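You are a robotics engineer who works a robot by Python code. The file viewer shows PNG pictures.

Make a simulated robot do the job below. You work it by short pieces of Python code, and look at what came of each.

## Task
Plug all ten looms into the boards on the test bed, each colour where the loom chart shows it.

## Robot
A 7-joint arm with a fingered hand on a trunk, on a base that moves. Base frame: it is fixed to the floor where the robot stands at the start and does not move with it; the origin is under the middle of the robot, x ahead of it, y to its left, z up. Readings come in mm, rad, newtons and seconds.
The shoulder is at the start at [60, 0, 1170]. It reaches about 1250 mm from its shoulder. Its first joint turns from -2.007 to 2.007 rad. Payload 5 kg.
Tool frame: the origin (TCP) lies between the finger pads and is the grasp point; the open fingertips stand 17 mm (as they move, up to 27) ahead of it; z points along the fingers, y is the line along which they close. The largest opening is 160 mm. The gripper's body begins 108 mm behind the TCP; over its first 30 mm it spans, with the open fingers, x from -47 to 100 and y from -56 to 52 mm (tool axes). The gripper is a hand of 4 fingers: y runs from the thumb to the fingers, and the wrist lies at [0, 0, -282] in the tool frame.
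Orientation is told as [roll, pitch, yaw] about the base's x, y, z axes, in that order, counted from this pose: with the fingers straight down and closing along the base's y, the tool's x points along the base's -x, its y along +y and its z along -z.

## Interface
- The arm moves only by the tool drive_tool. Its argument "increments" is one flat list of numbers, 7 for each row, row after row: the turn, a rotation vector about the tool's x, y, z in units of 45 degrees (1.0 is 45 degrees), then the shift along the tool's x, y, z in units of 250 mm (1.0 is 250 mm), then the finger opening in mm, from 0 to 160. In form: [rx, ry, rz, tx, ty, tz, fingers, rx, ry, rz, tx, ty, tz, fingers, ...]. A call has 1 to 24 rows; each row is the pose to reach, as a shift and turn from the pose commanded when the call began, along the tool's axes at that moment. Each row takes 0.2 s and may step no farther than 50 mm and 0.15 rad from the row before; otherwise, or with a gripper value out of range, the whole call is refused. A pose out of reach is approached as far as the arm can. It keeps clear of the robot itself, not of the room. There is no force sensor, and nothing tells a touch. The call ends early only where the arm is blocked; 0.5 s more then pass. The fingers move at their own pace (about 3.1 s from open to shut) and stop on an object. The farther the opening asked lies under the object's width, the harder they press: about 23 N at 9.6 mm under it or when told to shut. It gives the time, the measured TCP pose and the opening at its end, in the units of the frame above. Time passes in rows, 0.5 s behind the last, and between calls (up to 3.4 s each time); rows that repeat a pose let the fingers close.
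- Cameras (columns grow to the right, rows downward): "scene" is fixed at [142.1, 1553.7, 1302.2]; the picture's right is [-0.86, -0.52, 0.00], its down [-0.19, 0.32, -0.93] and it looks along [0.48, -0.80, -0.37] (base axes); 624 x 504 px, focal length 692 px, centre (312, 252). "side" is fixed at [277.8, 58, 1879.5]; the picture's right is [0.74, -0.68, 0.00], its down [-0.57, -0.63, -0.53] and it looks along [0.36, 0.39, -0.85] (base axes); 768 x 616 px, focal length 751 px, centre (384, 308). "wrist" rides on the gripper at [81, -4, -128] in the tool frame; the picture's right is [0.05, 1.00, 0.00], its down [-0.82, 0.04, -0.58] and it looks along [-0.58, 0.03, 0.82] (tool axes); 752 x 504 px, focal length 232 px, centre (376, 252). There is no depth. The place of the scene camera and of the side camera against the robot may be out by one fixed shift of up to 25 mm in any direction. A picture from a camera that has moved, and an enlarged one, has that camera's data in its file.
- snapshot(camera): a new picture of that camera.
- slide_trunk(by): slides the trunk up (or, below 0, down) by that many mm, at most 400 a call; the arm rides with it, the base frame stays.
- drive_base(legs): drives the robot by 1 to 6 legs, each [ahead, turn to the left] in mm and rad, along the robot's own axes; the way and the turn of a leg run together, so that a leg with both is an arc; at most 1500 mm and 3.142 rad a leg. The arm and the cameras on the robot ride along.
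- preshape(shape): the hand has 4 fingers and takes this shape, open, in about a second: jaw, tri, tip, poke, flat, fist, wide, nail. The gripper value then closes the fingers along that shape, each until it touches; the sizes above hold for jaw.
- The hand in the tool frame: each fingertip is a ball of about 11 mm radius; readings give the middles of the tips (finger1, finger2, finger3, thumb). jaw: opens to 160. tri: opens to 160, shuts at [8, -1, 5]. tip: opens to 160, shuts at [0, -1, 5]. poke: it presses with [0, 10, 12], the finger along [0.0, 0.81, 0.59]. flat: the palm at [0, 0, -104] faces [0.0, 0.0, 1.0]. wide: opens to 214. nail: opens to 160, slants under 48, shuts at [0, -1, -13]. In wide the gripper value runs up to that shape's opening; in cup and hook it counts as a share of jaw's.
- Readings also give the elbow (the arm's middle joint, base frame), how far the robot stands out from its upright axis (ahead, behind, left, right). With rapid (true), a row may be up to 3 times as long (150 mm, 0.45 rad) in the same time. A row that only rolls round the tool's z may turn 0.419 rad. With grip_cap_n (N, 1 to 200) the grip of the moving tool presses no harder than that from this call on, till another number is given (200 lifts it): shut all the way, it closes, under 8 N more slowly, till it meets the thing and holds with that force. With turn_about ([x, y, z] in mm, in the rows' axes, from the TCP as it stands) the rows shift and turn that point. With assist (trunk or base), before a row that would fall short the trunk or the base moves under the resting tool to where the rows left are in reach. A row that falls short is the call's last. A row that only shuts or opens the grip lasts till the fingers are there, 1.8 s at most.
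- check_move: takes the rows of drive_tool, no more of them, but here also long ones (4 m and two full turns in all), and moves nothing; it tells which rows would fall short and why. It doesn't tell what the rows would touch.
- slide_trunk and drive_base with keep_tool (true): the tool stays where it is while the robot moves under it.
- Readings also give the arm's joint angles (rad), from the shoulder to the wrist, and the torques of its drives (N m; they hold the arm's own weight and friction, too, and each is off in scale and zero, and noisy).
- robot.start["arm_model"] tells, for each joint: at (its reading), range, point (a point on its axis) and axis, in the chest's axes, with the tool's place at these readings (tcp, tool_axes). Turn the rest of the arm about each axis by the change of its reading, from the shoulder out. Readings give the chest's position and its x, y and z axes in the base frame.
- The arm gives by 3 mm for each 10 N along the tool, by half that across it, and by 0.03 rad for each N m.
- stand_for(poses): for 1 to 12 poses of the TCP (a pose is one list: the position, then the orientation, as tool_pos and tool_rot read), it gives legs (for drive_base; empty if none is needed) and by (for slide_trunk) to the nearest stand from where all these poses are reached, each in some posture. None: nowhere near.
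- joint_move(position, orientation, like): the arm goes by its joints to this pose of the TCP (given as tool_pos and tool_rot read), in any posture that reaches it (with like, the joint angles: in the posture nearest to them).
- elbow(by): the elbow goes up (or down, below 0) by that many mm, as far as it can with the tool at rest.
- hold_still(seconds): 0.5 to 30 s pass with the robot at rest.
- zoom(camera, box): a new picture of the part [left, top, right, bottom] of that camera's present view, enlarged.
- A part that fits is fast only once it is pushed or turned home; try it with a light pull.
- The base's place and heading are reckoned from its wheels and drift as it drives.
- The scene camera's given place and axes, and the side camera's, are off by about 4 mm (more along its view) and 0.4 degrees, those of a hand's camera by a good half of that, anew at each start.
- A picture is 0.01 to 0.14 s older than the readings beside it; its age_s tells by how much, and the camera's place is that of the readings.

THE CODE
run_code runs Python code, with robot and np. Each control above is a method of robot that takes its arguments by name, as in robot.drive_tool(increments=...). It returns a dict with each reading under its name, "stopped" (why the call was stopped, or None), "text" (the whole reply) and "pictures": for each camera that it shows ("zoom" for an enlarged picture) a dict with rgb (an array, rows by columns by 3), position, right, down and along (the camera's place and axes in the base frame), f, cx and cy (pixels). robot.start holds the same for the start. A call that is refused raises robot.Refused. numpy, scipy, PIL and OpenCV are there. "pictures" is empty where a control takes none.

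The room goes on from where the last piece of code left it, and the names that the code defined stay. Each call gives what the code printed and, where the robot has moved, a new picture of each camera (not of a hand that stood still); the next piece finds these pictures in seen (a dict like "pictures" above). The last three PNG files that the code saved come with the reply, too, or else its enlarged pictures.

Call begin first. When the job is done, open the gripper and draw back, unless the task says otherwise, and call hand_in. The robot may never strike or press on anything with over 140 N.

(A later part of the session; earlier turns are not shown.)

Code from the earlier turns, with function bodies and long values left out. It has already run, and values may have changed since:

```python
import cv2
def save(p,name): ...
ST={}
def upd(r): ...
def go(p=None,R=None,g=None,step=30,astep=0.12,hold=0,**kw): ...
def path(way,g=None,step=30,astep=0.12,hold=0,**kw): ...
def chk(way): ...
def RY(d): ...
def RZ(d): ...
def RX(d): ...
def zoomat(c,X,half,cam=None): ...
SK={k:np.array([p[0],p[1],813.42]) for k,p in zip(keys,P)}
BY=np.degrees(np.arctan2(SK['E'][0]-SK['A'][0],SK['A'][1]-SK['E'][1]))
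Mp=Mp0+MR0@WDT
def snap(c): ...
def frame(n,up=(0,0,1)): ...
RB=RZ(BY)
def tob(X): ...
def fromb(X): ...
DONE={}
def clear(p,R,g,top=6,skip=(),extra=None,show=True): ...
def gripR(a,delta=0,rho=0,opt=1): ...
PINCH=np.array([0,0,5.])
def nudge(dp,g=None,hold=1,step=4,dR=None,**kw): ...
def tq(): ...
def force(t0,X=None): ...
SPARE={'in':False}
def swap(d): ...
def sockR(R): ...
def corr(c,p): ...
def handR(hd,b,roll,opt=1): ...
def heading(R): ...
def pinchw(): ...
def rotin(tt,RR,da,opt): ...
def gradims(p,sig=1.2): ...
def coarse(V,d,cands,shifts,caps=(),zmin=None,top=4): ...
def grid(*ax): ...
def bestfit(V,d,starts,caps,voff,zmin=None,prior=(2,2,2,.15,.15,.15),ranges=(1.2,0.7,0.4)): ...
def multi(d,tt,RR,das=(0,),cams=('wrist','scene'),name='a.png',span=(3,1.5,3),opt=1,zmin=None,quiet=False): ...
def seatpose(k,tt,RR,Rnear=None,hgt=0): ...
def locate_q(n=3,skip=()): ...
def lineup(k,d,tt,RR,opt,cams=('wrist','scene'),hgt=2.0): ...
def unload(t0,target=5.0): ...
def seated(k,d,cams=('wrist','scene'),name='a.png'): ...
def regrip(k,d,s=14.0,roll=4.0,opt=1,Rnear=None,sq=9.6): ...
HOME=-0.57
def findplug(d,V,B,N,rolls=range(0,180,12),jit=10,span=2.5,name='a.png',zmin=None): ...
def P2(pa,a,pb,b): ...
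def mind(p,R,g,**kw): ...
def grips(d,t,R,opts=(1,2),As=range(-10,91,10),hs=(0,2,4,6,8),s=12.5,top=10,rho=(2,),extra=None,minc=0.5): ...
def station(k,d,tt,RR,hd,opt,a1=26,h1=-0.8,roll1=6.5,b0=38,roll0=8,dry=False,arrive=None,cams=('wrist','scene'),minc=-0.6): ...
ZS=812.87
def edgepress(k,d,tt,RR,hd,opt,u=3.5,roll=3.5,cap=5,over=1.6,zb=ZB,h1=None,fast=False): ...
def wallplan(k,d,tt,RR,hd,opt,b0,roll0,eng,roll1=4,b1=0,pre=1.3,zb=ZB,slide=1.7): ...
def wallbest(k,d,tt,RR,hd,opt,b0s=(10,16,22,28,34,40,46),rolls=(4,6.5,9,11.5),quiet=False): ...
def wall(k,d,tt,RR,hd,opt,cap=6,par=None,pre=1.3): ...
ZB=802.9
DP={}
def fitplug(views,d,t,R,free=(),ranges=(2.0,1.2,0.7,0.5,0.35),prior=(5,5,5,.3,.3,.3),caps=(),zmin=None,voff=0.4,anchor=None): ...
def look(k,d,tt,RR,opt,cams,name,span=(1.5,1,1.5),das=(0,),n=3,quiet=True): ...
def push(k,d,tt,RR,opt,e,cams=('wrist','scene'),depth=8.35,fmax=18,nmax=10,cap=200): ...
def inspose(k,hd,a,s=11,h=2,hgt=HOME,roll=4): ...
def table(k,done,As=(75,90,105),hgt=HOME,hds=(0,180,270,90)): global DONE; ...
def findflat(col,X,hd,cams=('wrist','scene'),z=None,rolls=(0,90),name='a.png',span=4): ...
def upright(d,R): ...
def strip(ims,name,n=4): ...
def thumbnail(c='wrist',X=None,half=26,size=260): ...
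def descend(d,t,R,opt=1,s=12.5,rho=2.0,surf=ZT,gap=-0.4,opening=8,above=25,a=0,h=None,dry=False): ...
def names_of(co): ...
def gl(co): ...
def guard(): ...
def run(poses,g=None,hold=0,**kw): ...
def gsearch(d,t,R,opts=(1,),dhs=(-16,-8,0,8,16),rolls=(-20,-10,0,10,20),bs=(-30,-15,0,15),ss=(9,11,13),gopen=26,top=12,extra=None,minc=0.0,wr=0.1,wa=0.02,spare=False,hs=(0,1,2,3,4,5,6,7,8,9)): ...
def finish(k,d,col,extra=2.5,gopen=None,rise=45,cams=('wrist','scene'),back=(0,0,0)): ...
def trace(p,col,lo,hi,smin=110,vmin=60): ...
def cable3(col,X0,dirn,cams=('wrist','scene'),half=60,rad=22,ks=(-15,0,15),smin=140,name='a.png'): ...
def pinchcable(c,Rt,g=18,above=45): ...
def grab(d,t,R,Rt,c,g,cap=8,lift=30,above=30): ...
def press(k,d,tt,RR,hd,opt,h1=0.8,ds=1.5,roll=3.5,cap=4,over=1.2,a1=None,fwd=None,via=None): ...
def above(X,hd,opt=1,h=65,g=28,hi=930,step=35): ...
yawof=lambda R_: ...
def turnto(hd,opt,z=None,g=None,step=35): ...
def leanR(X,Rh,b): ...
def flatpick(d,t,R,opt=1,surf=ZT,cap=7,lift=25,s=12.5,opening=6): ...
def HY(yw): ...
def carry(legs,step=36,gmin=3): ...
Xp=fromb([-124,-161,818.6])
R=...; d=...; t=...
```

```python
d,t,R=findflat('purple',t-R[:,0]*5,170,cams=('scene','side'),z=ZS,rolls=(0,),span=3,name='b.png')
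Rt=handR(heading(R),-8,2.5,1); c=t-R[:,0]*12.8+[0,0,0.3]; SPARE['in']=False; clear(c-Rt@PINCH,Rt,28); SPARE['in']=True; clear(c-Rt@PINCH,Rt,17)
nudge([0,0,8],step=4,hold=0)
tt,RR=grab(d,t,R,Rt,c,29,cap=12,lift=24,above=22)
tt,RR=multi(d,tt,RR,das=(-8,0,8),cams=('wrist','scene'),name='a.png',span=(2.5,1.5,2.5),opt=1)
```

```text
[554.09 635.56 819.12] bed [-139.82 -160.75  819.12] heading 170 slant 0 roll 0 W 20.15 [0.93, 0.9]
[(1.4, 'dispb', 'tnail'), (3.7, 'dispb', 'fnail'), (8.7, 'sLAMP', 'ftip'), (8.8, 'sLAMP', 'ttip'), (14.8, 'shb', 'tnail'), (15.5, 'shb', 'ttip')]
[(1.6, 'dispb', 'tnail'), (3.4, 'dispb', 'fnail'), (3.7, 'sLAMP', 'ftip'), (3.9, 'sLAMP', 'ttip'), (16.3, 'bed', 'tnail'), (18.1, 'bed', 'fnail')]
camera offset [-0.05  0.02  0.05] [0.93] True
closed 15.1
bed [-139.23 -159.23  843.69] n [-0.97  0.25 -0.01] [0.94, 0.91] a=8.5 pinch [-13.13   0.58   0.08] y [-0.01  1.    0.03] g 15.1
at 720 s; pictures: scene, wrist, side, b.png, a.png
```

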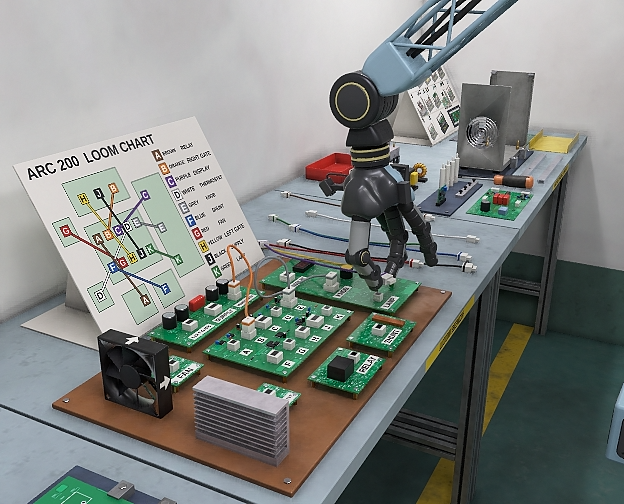

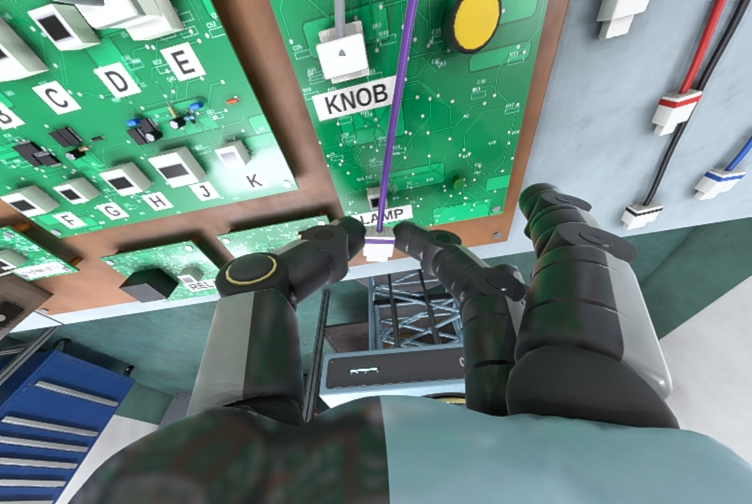

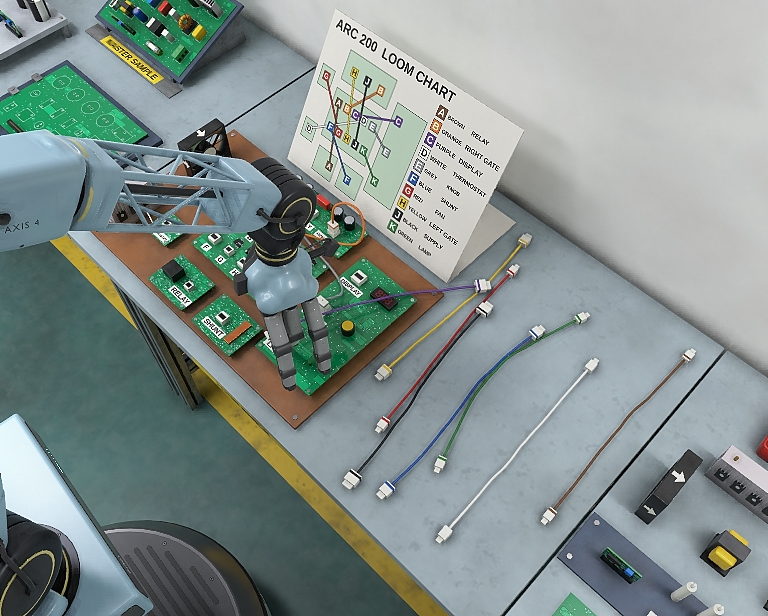

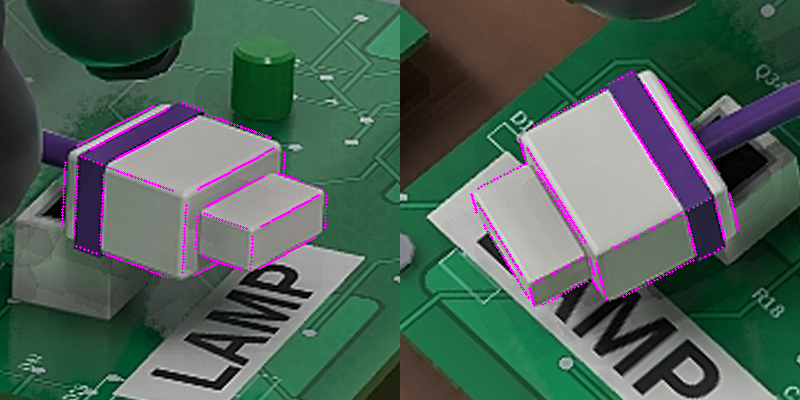

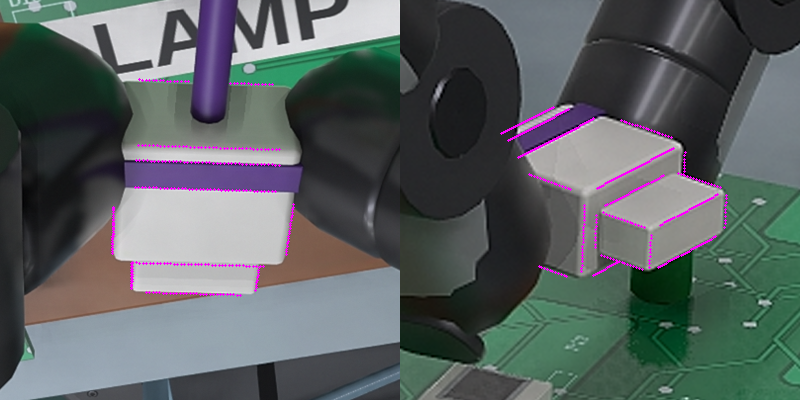

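```python
def trunk(z):
    by=z-ST['r']['chest position'][2]
    if abs(by)>15:
        r=upd(robot.slide_trunk(by=float(by),keep_tool=True)); print('trunk',r['stopped'],r['chest position'][2],ST['q'])
def wallauto(k,d,tt,RR,hd,opt,b0s=(22,28,33,38,43),rolls=(4,5.5,7),pre=1.3):
    out=[]
    for b0 in b0s:
        for r in rolls:
            for eng in (2.8,2.0):
                P,m,e,th=wallplan(k,d,tt,RR,hd,opt,b0,r,eng)
                if e<1.8 or th<35 or m[0]<-0.3: continue
                out.append((min(m[0],2.0)+0.9*e+0.07*min(th,55)-0.12*abs(r-4)-0.015*b0,b0,r,eng,m,round(e,1),round(th),P))
    out.sort(key=lambda o:-o[0]); bad=99
    for o in out:
        if o[1]>=bad: continue
        P=o[7]; c0,Ra=P[0]
        s=chk([(c0+[0,0,14]-Ra@PINCH,Ra),(c0-Ra@PINCH,Ra),(P[len(P)//2][0]-P[len(P)//2][1]@PINCH,P[len(P)//2][1]),(P[-1][0]-P[-1][1]@PINCH,P[-1][1])])
        if s.startswith('every'): print('wall',o[1:7]); return wall(k,d,tt,RR,hd,opt,par=o[:7],pre=pre)
        bad=o[1]
    raise RuntimeError('no wall plan %d'%len(out))
def meas(d,tt,RR,opt,das=(-12,-6,0,6),name='a.png',cams=('wrist','scene'),s=0.5):
    DP.update(r=np.linalg.norm(tt-RR[:,0]*9-Mp),s=s)
    try: return multi(d,tt,RR,das=das,cams=cams,name=name,span=(2.5,1.5,2.5),opt=opt)
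    finally: DP.clear()
go(SK['LAMP']+[5,0,50],handR(180+BY,0,3,1),step=12)
trunk(786)
tt,RR=wallauto('LAMP',d,tt,RR,180+BY,1)
tt,RR=meas(d,tt,RR,1)
```

```text
trunk None 856.2 [-0.48  0.12 -0.33  2.01 -0.01  1.02  1.65]
wall (38, 7, 2.8, (3.2, 'dispb', 'tnail'), 2.8, 39)
bed [-104.46 -163.22  834.98] n [-0.11  0.04 -0.99] [0.88, 0.36] a=83.3 pinch [-12.18   1.33   4.3 ] y [-0.1   0.99 -0.  ] g 11.7
at 736 s; pictures: scene, wrist, side, a.png
```

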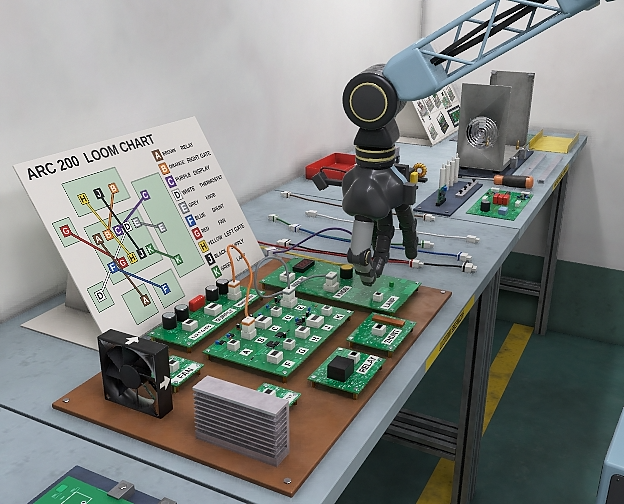

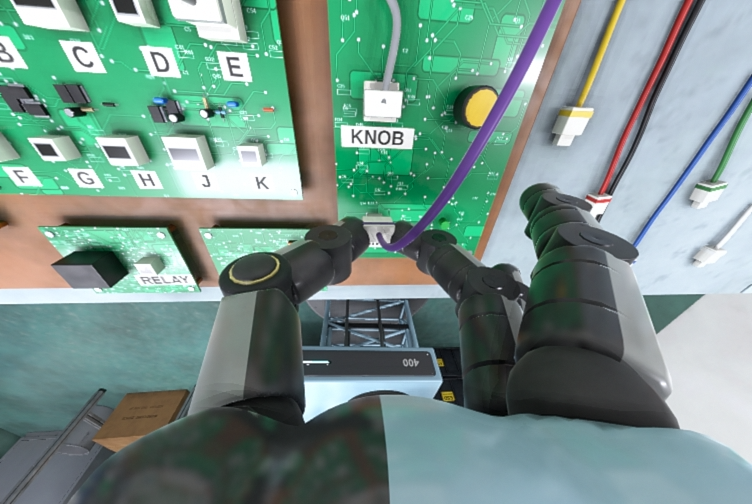

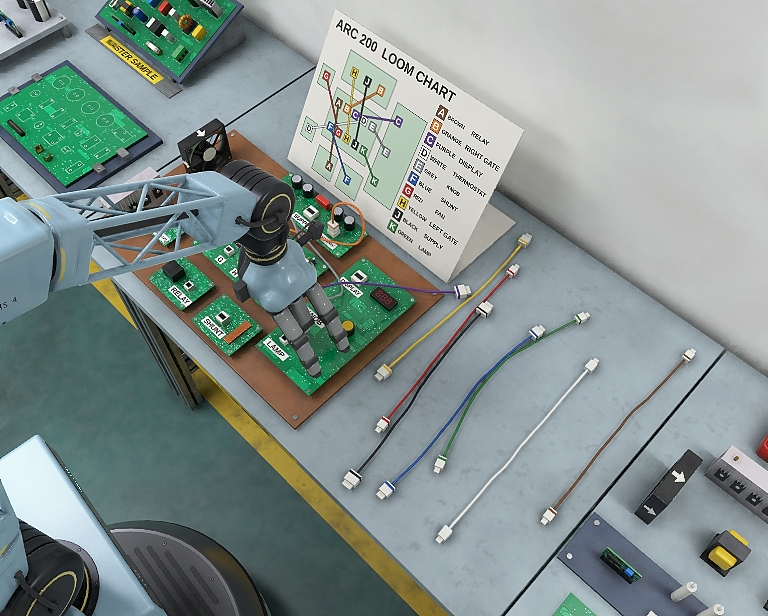

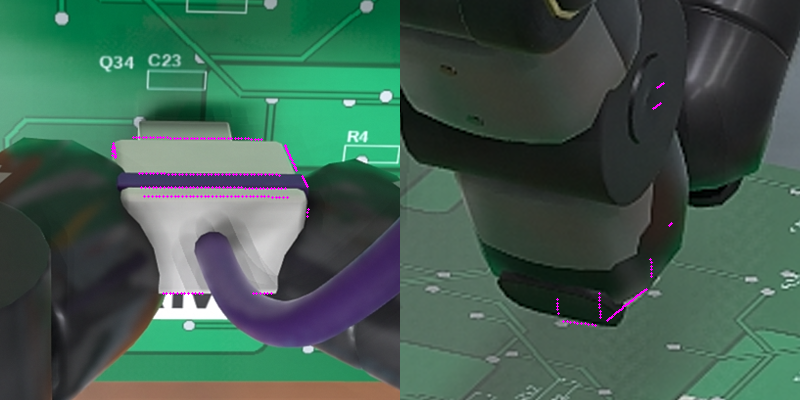

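```python
def approach(k,d,tt,RR,via=(),hgt=12,Rnear=None,hi=45,step=18):
    pe,Re=seatpose(k,tt,RR,Rnear=Rnear,hgt=hgt); SPARE['in']=True
    print('seat clear',end=' '); clear(pe-[0,0,hgt+0.5],Re,ST['r']['grip_width'],skip=('s'+k,),top=4)
    way=[(np.array(X_,float),Re if R_ is None else R_) for X_,R_ in via]+[(pe+[0,0,hi],Re),(pe,Re)]
    s=chk(way); assert s.startswith('every'),s
    path(way[:-1],step=step); go(pe,Re,step=8,hold=1,g=0,grip_cap_n=200)
approach('DISPLAY',d,tt,RR,via=[(fromb([-90,-175,890]),None),(fromb([20,-185,890]),None)])
tt,RR,e=lineup('DISPLAY',d,tt,RR,1)
```

```text
seat clear [(6.2, 'dispb', 'tnail'), (14.0, 'disp', 'ftip'), (20.9, 'bed', 'tnail'), (28.9, 'table', 'tnail')]
nose [-0.02  1.13  5.28] turn [ 0.1  2.5 -0.1] [0.79, 1.0] a 81 s 10.4 h 6.3 g 11.8 fix 0
nose [-0.85 -0.41  3.71] turn [-1.6 -0.   1.1] [0.92, 0] a 81 s 8.5 h 6.9 g 11.8 fix 3
Traceback (most recent call last):
  File "code143", line 8, in <module>
    tt,RR,e=lineup('DISPLAY',d,tt,RR,1)
            ~~~~~~^^^^^^^^^^^^^^^^^^^^^
  File "code61", line 22, in lineup
    assert min(ST['fq'])>0.45
           ^^^^^^^^^^^^^^^^^^
AssertionError
at 746 s; pictures: scene, wrist, side, a.png
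```

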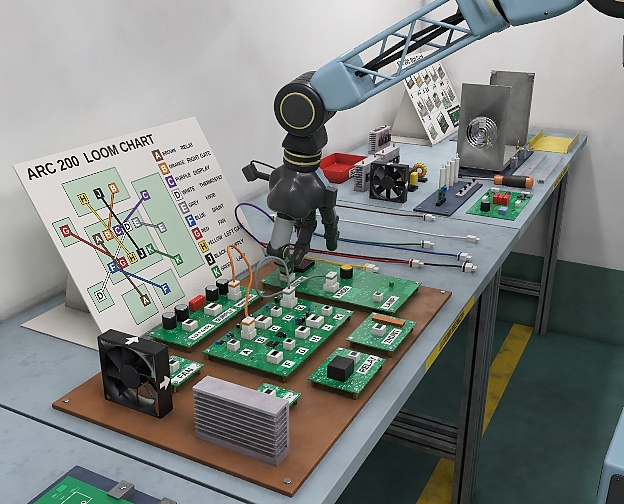

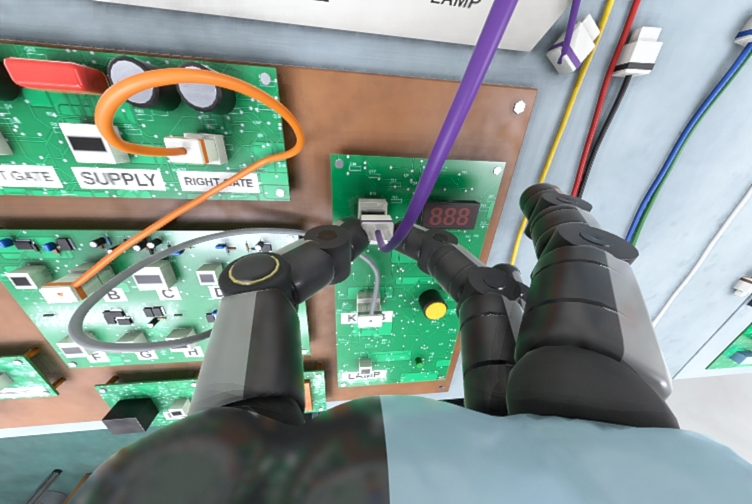

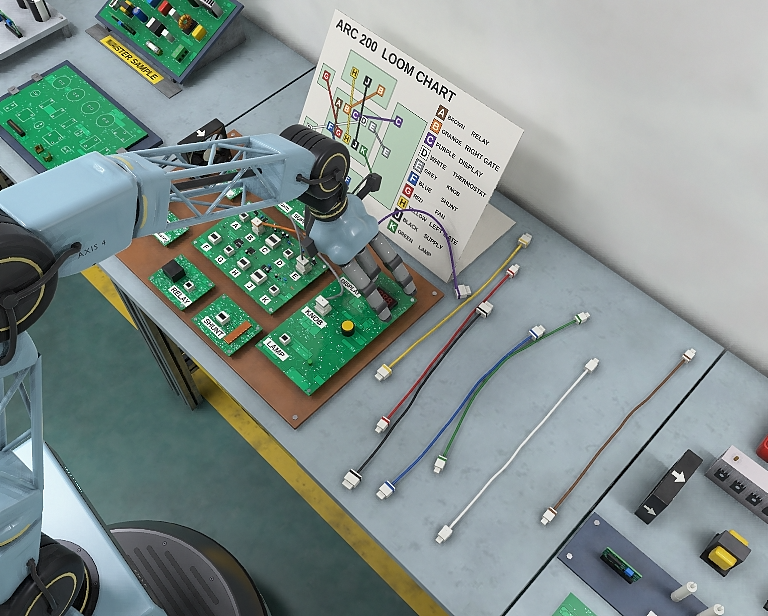

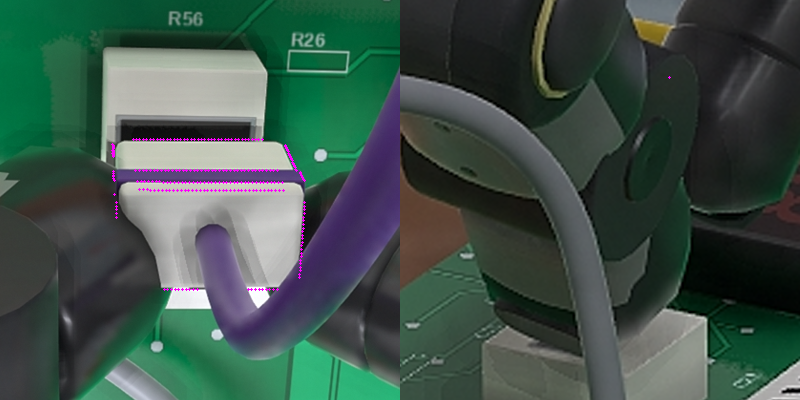

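```python
Rk=ST['R'].copy(); Pk=ST['p'].copy()
nudge([0,0,22],step=8,hold=0,g=0,grip_cap_n=13)
go(fromb([35,-200,875]),RZ(62)@Rk,step=15,hold=2)
tt,RR=multi(d,tt,RR,das=(-6,0,6),cams=('wrist','scene'),name='a.png',span=(3,1.5,3.5),opt=1)
```

```text
bed [  36.52 -193.16  859.73] n [ 0.02 -0.02 -1.  ] [0.89, 0.88] a=80.3 pinch [-10.93   2.5    6.25] y [-0.08  1.    0.01] g 11.5
at 754 s; pictures: scene, wrist, side, a.png
```

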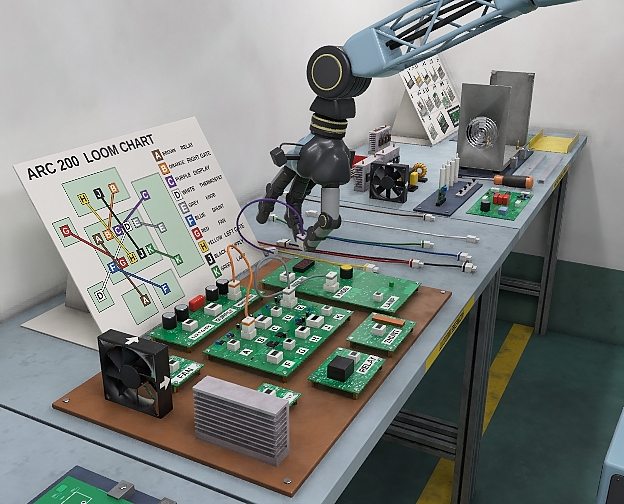

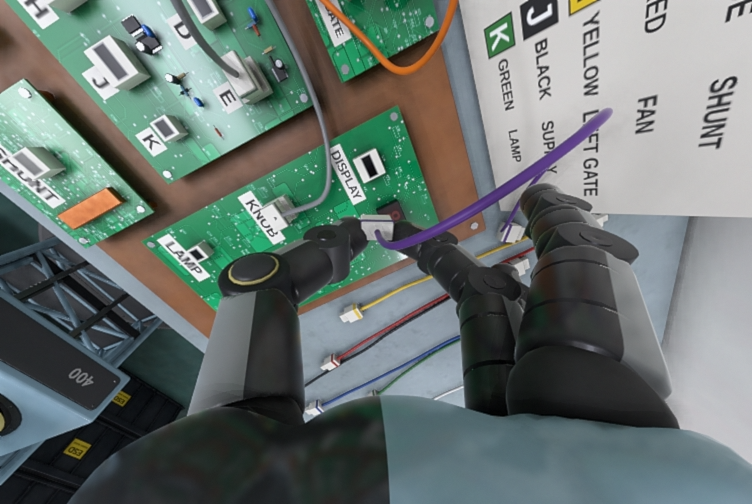

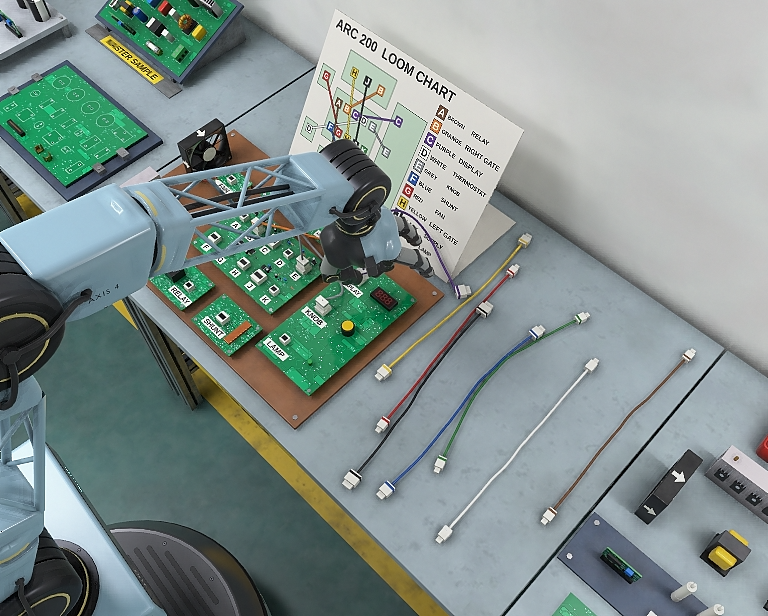

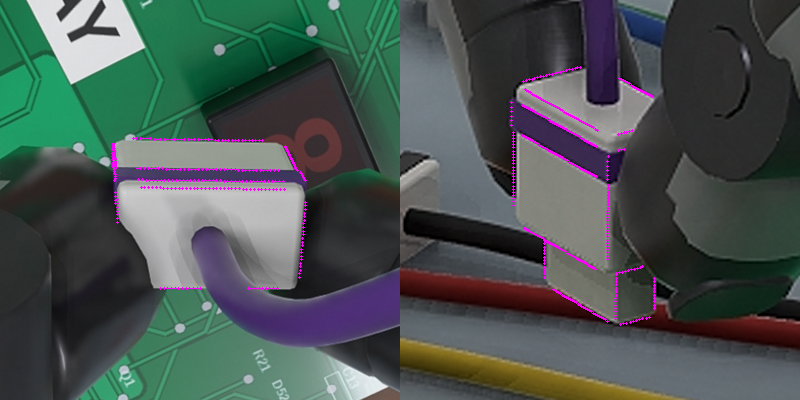

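```python
pe,Re=seatpose('DISPLAY',tt,RR,Rnear=Rk,hgt=11)
path([(pe+[0,0,22],Re)],step=15); go(pe,Re,step=8,hold=1)
tt,RR,e=lineup('DISPLAY',d,tt,RR,1,cams=('wrist',))
tt,RR,e=push('DISPLAY',d,tt,RR,1,e,cams=('wrist',),cap=18,nmax=4)
```

```text
nose [-1.98  1.31  2.81] turn [ 0.3  1.  -0.1] [0.8] a 80 s 10.8 h 6.3 g 11.4 fix 2
nose [-0.37 -0.13  1.36] turn [-0.1 -0.   0.1] [0.8] a 80 s 10.8 h 6.2 g 11.4 fix 2
nose [ 0.1   0.   -0.96] turn [ 0.2 -0.8 -0.2] [0.78] a 80 s 10.9 h 6.2 g 11.4 fix 2
    F [ 0. -0.  0.] cmd 3.0
nose [ 0.15  0.74 -2.37] turn [-0.4 -0.4  0.2] [0.67] a 80 s 10.9 h 6.1 g 11.4 fix 2
    F [-1.  0.  3.] cmd 5.2
nose [-0.03  0.39 -3.06] turn [-2.8 -0.6  0.7] [0.69] a 80 s 10.7 h 5.9 g 11.5 fix 2
    F [-1.  2.  7.] cmd 8.2
nose [ 0.12 -0.28 -4.81] turn [ 0.1 -0.7  0.2] [0.82] a 80 s 10.7 h 5.8 g 11.7 fix 2
    F [-3.  2.  9.] cmd 11.2
at 767 s; pictures: scene, wrist, side, a.png, b.png
```

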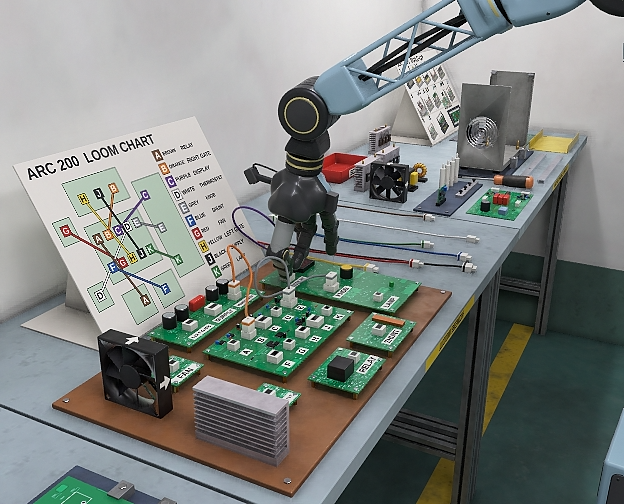

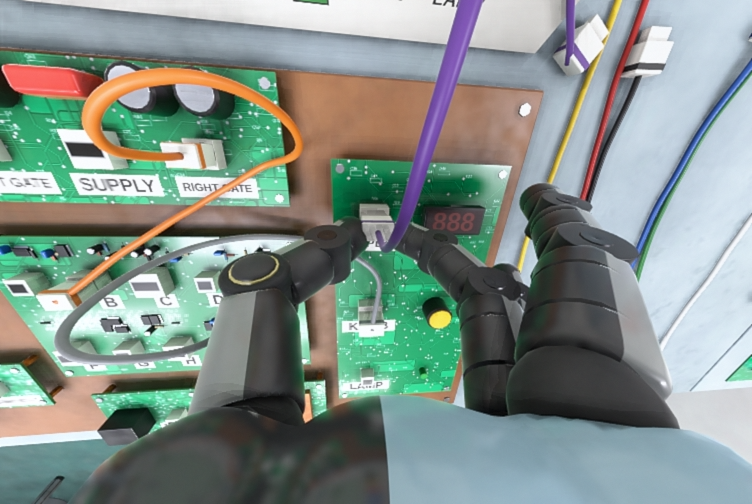

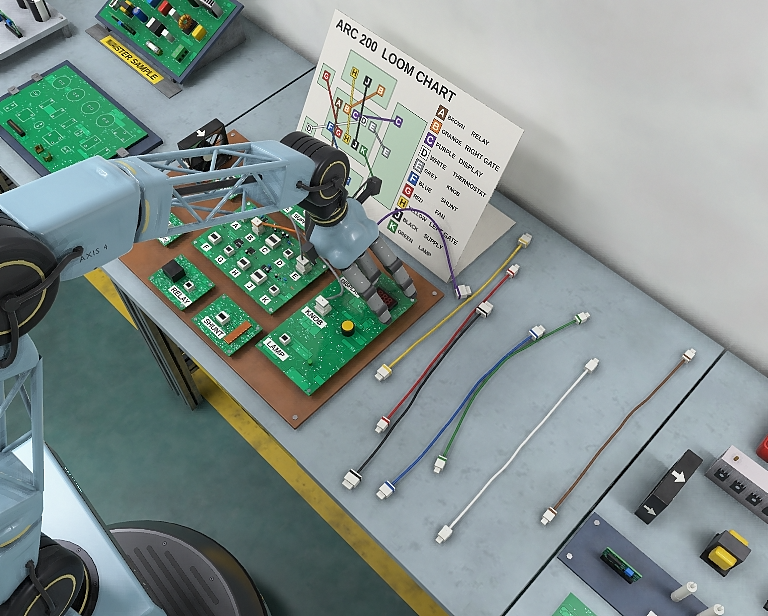

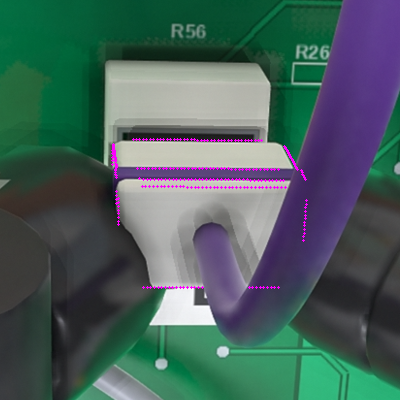

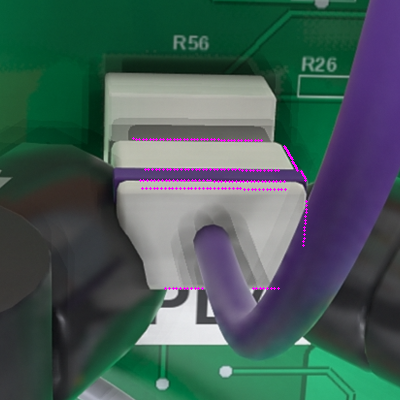

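```python
t00=ST['t0']
tt,RR,e=push('DISPLAY',d,tt,RR,1,e,cams=('wrist',),cap=18,nmax=2,depth=6.8,fmax=10); ST['t0']=t00
assert e[2]<-6
e=finish('DISPLAY',d,'purple',extra=0.5,rise=40,cams=('wrist','scene'))
dt=swap(d); Q=sockR(frame(RZ(270+BY)[:,0])@RY(90)); Rt=Q@gripR(90,0,0,1)@RX(-3); p=SK['DISPLAY']+[0,0,13.5]-Rt@PINCH
del DONE['DISPLAY']; SPARE['in']=False; clear(p,Rt,22); SPARE['in']=True; clear(p,Rt,8); print(yawof(Rt),Rt[:,1])
```

```text
nose [ 0.96  0.27 -8.58] turn [ 1.5 -2.9 -0.2] [0.78] a 82 s 11.1 h 6.0 g 11.8 fix 2
    F [ 1. -0. -2.] cmd 3.0
press [-3.  2.  7.] unload [-3.  2.  7.]
DISPLAY shoulder [ 0.26 -0.44 -0.48] turn [ 0.  -0.7 -0.6] [0.54, 0.81]
[(7.0, 'sDISPLAY', 'ttip'), (7.5, 'sDISPLAY', 'ftip'), (9.0, 'sDISPLAY', 'fnail'), (9.5, 'dispb', 'tnail'), (9.6, 'chart', 'spn30'), (11.7, 'dispb', 'fnail')]
[(2.6, 'sDISPLAY', 'fnail'), (3.6, 'sDISPLAY', 'ttip'), (4.0, 'sDISPLAY', 'ftip'), (9.8, 'dispb', 'tnail'), (11.4, 'dispb', 'fnail'), (12.5, 'dispb', 'ttip')]
273.69215100468296 [1.   0.06 0.05]
at 772 s; pictures: scene, wrist, side, b.png, a.png
```

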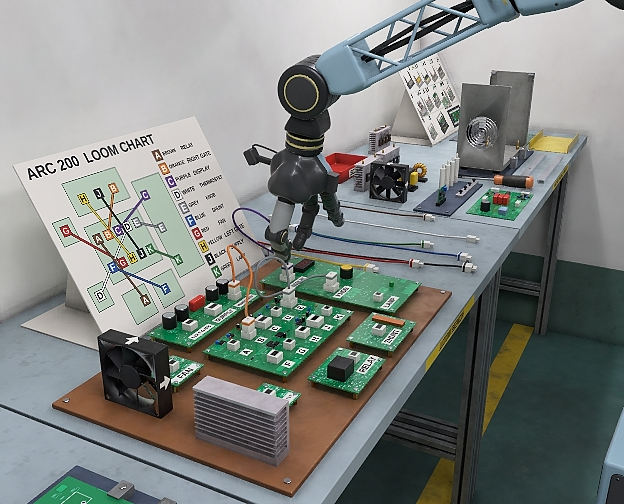

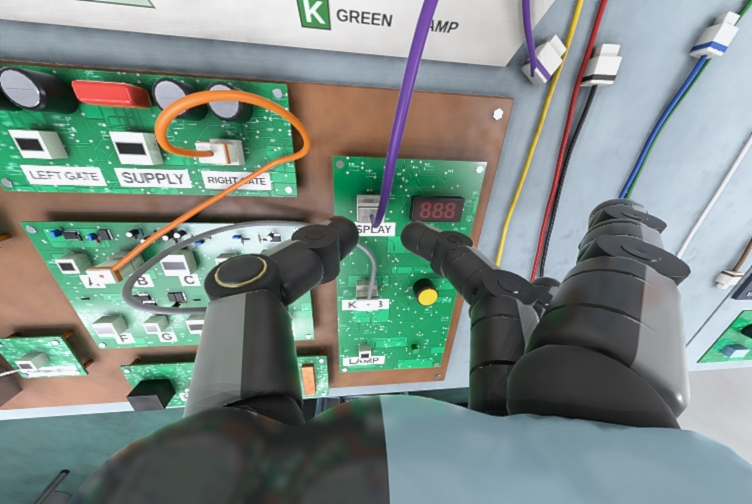

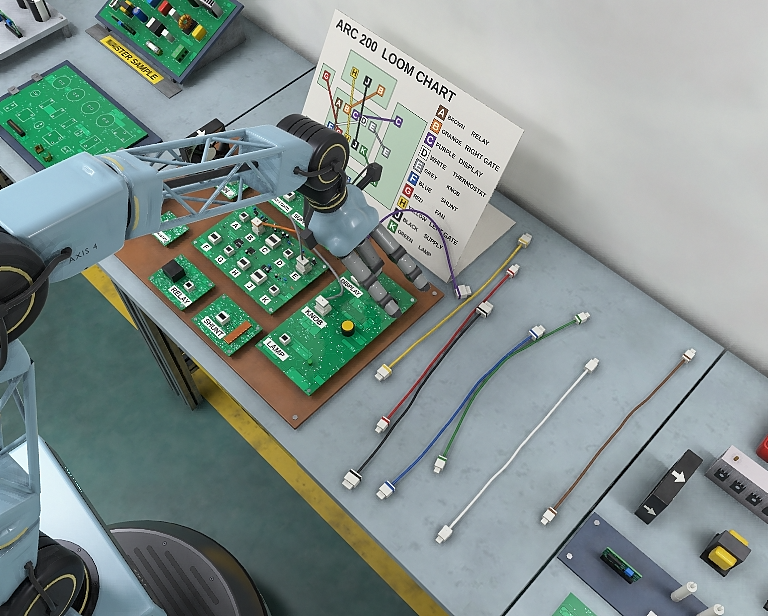

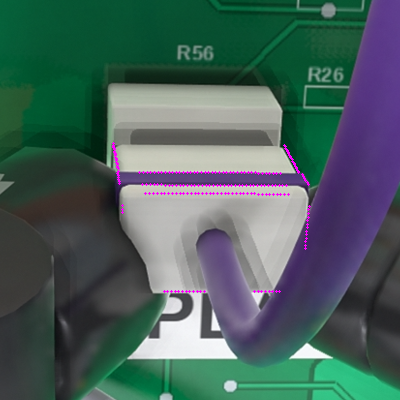

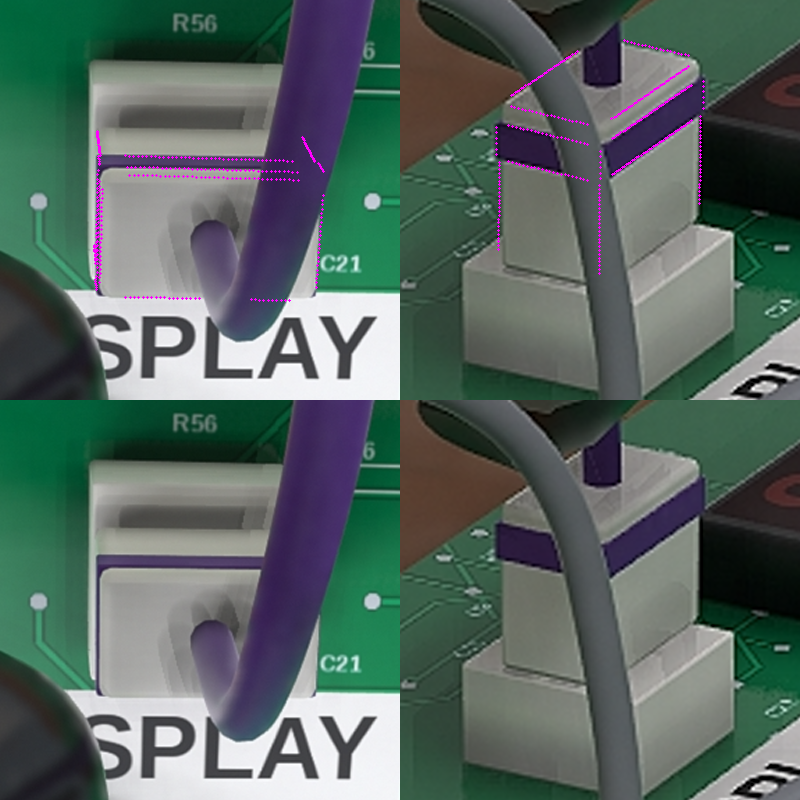

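```python
def tgrip(k,d,yaw,s=13.5,roll=3.0):
    """tool pose and plug pose for a centred upright pinch on the plug seated in k"""
    Q=sockR(frame(RZ(yaw+BY)[:,0])@RY(90)); Rt=Q@gripR(90,0,0,1)@RX(-roll); t=SK[k]+[0,0,HOME]
    return t+[0,0,s]-Rt@PINCH,Rt,t,Q
def retake(k,d,yaw,s=13.5,roll=3.0,g=None,cap=20):
    """from just above the seated plug: go down round it and close; d as seen by this pinch"""
    p,Rt,t,Q=tgrip(k,d,yaw,s,roll); g=g or d['W']+9
    go(p+[0,0,17],Rt,g=g,step=7,hold=1); locate_q(3,skip=(k,)); w=snap('wrist'); ow=w['tp']-ST['p']; print('offset',ow)
    go(p-ow,Rt,step=4,hold=1); locate_q(3,skip=(k,)); w=snap('wrist'); e=p-w['tp']
    if np.linalg.norm(e)>0.8: nudge(e*0.9); locate_q(3,skip=(k,)); w=snap('wrist')
    tt,RR=w['tR'].T@(t-w['tp']),w['tR'].T@Q
    nudge([0,0,0],g=0,hold=4,grip_cap_n=cap); SPARE['in']=True; print('closed',ST['r']['grip_width'])
    return tt,RR
p,Rt,t,Q=tgrip('DISPLAY',dt,270)
SPARE['in']=False
path([(np.r_[ST['p'][:2]+[-15,0],960.],ST['R']),(p+RB@[-10,32,128],Rt)],g=22,step=20)
path([(p+RB@[-4,32,48],Rt),(p+RB@[0,0,36],Rt)],step=10,hold=1)
tt,RR=retake('DISPLAY',dt,270)
strip([thumbnail(c_,X=SK['DISPLAY']+[0,0,10],half=30,size=400) for c_ in('wrist','scene')],'a.png',2)
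```

```text
offset [ 0.18 -0.42  0.46]
closed 6.0
at 785 s; pictures: scene, wrist, side, a.png
```

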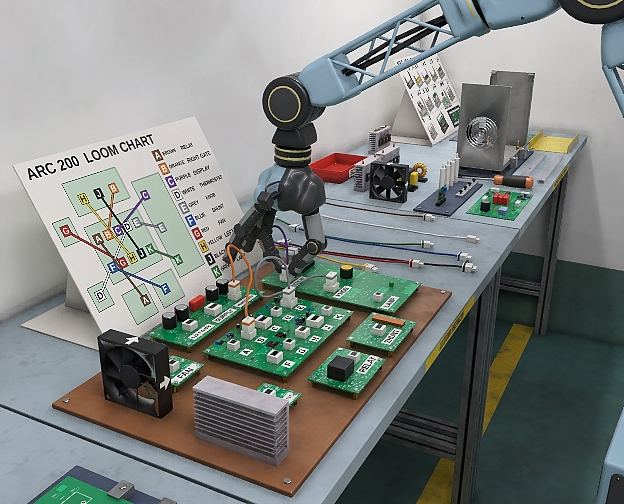

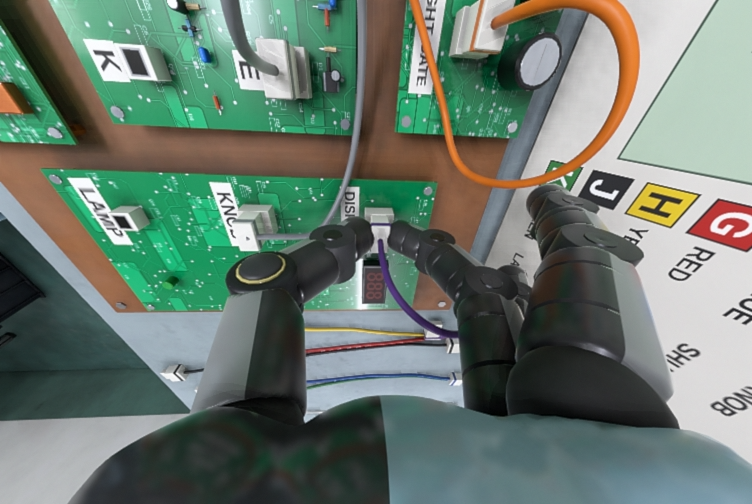

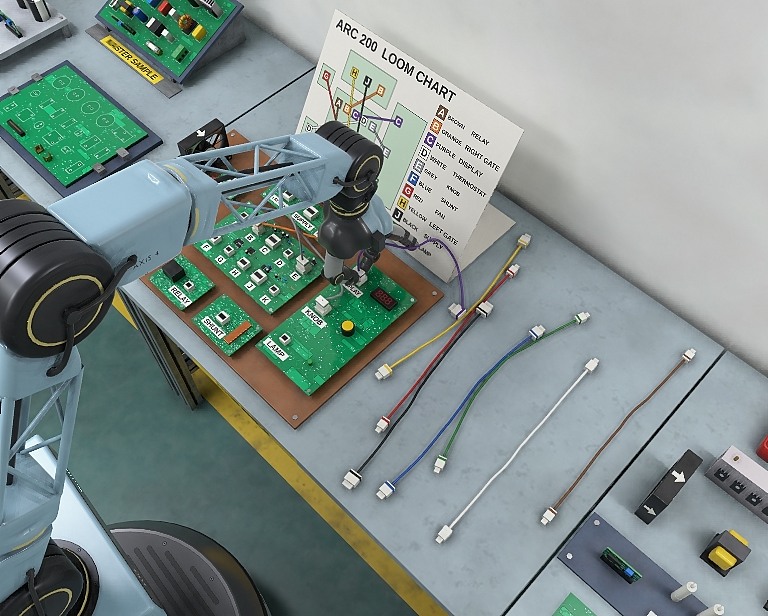

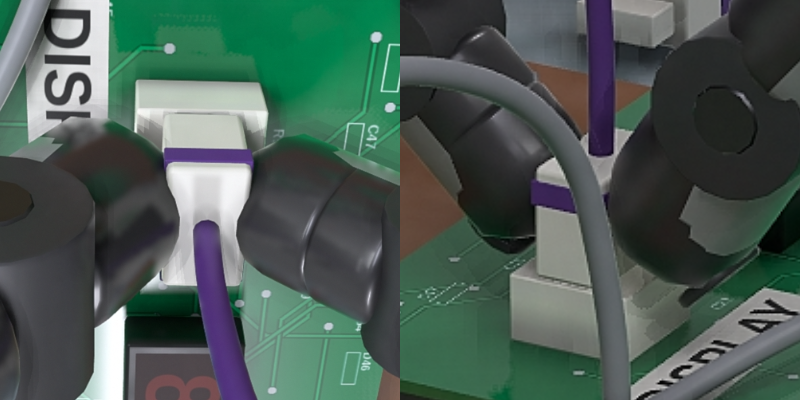

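```python
def pull(k,d,tt,RR,up=40):
    t0=tq(); nudge([0,0,6],step=1.5,hold=0); F=force(t0)[2]; nudge([0,0,10],step=2.5,hold=0); nudge([0,0,up-16],step=8,hold=1); print('pull F',round(F),'g',ST['r']['grip_width'])
    assert ST['r']['grip_width']>1.5
    return multi(d,tt,RR,das=(-5,0,5),cams=('wrist','scene'),name='b.png',span=(3,1.5,2),opt=1)
tt,RR=pull('DISPLAY',dt,tt,RR)
Rh=HY(270+BY)
way=[(fromb([40,-190,960]),Rh),(fromb([30,-220,1060]),Rh),(fromb([-30,-170,1120]),Rh),(fromb([-85,-150,1120]),Rh)]
s=chk(way); assert s.startswith('every'),s
path(way,step=20,hold=5,grip_cap_n=14)
va=zoomat('scene',fromb([-70,-220,900]),150); vb=zoomat('side',fromb([-70,-220,860]),130)
save(np.hstack([va['rgb'],cv2.resize(vb['rgb'],(628,504))]),'a.png')
```

```text
pull F -7 g 5.6
bed [  51.16 -165.35  852.74] n [-0.01  0.   -1.  ] [0.85, 0.84] a=90.0 pinch [-14.06  -0.48  -0.8 ] y [-0.07  1.   -0.01] g 5.6
at 793 s; pictures: scene, wrist, side, b.png, a.png
```

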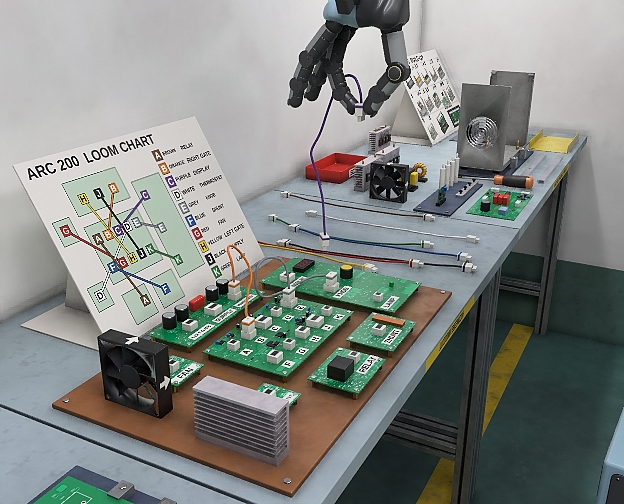

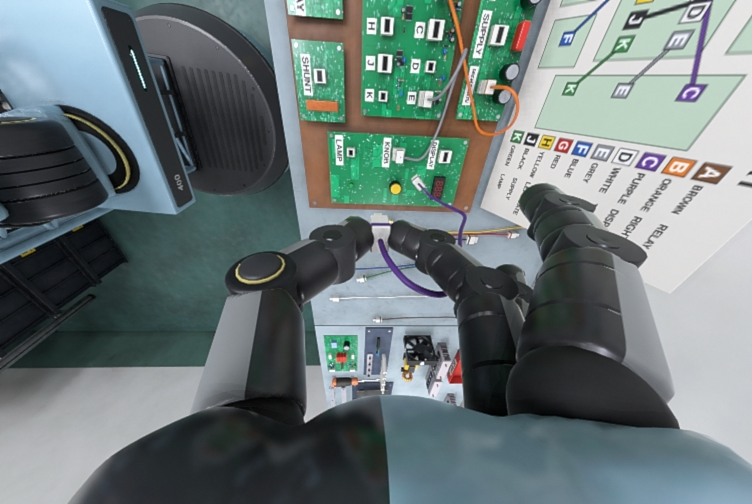

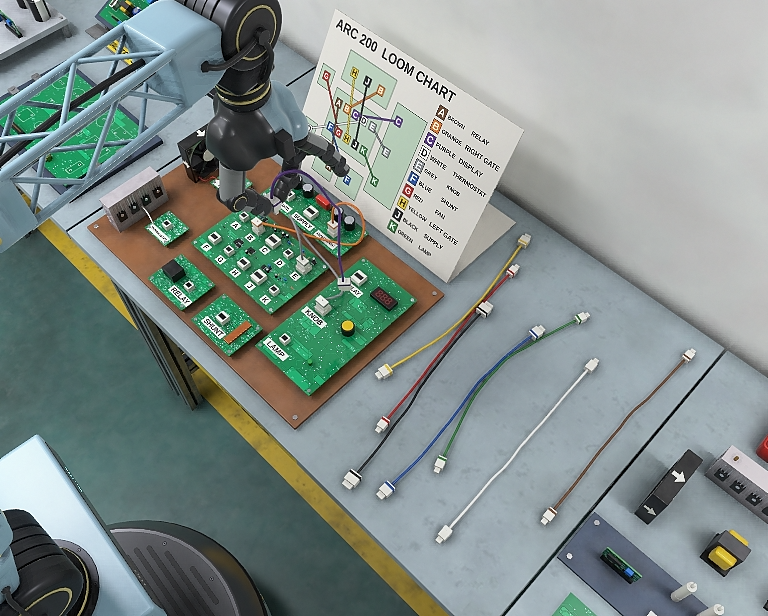

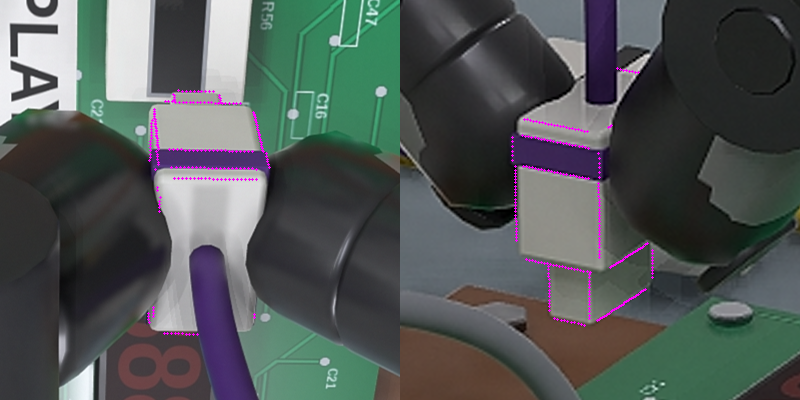

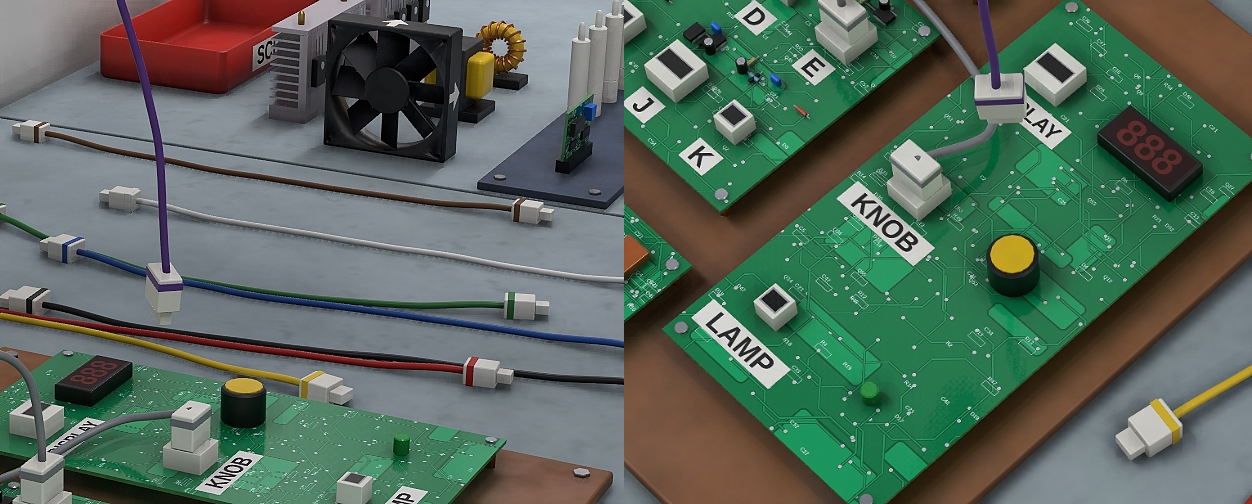

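```python
Xn=P2(va,(165,320),vb,((998-624)*768/628,122*616/504)); print(tob(Xn)); off=Xn-ST['p']
tg=fromb([-112,-245,ZB])
pe,Re=seatpose('C',tt,RR,hgt=45)
way=[(tg+[0,0,45]-off,Rh),(tg+[0,0,-3]-off,Rh)]; s=chk(way); assert s.startswith('every'),s
path(way[:1],step=15,hold=3); path(way[1:],step=8)
P1=ST['p']; print(tob(P1))
way=[(P1+RB@[25,40,-25],Rh),(fromb([-70,-20,975]),Re),(fromb([-25,5,930]),Re),(pe,Re)]
s=chk(way); assert s.startswith('every'),s
SPARE['in']=True; clear(pe-[0,0,45.5],Re,6,skip=('sC',))
path(way,step=15,hold=2)
save(zoomat('scene',fromb([0,-80,850]),170),'a.png'); save(zoomat('side',fromb([-30,-150,830]),170),'b.png')
```

```text
[  -7.19 -191.72  861.82]
[-188.88 -203.75 1059.5 ]
[(4.5, 'far', 'fnail'), (6.6, 'far', 'ftip'), (9.3, 'cap46', 'spn30'), (9.4, 'cap-46', 'spn-30'), (9.7, 'mainb', 'tnail'), (11.0, 'mid', 'ttip')]
at 805 s; pictures: scene, wrist, side, a.png, b.png
```

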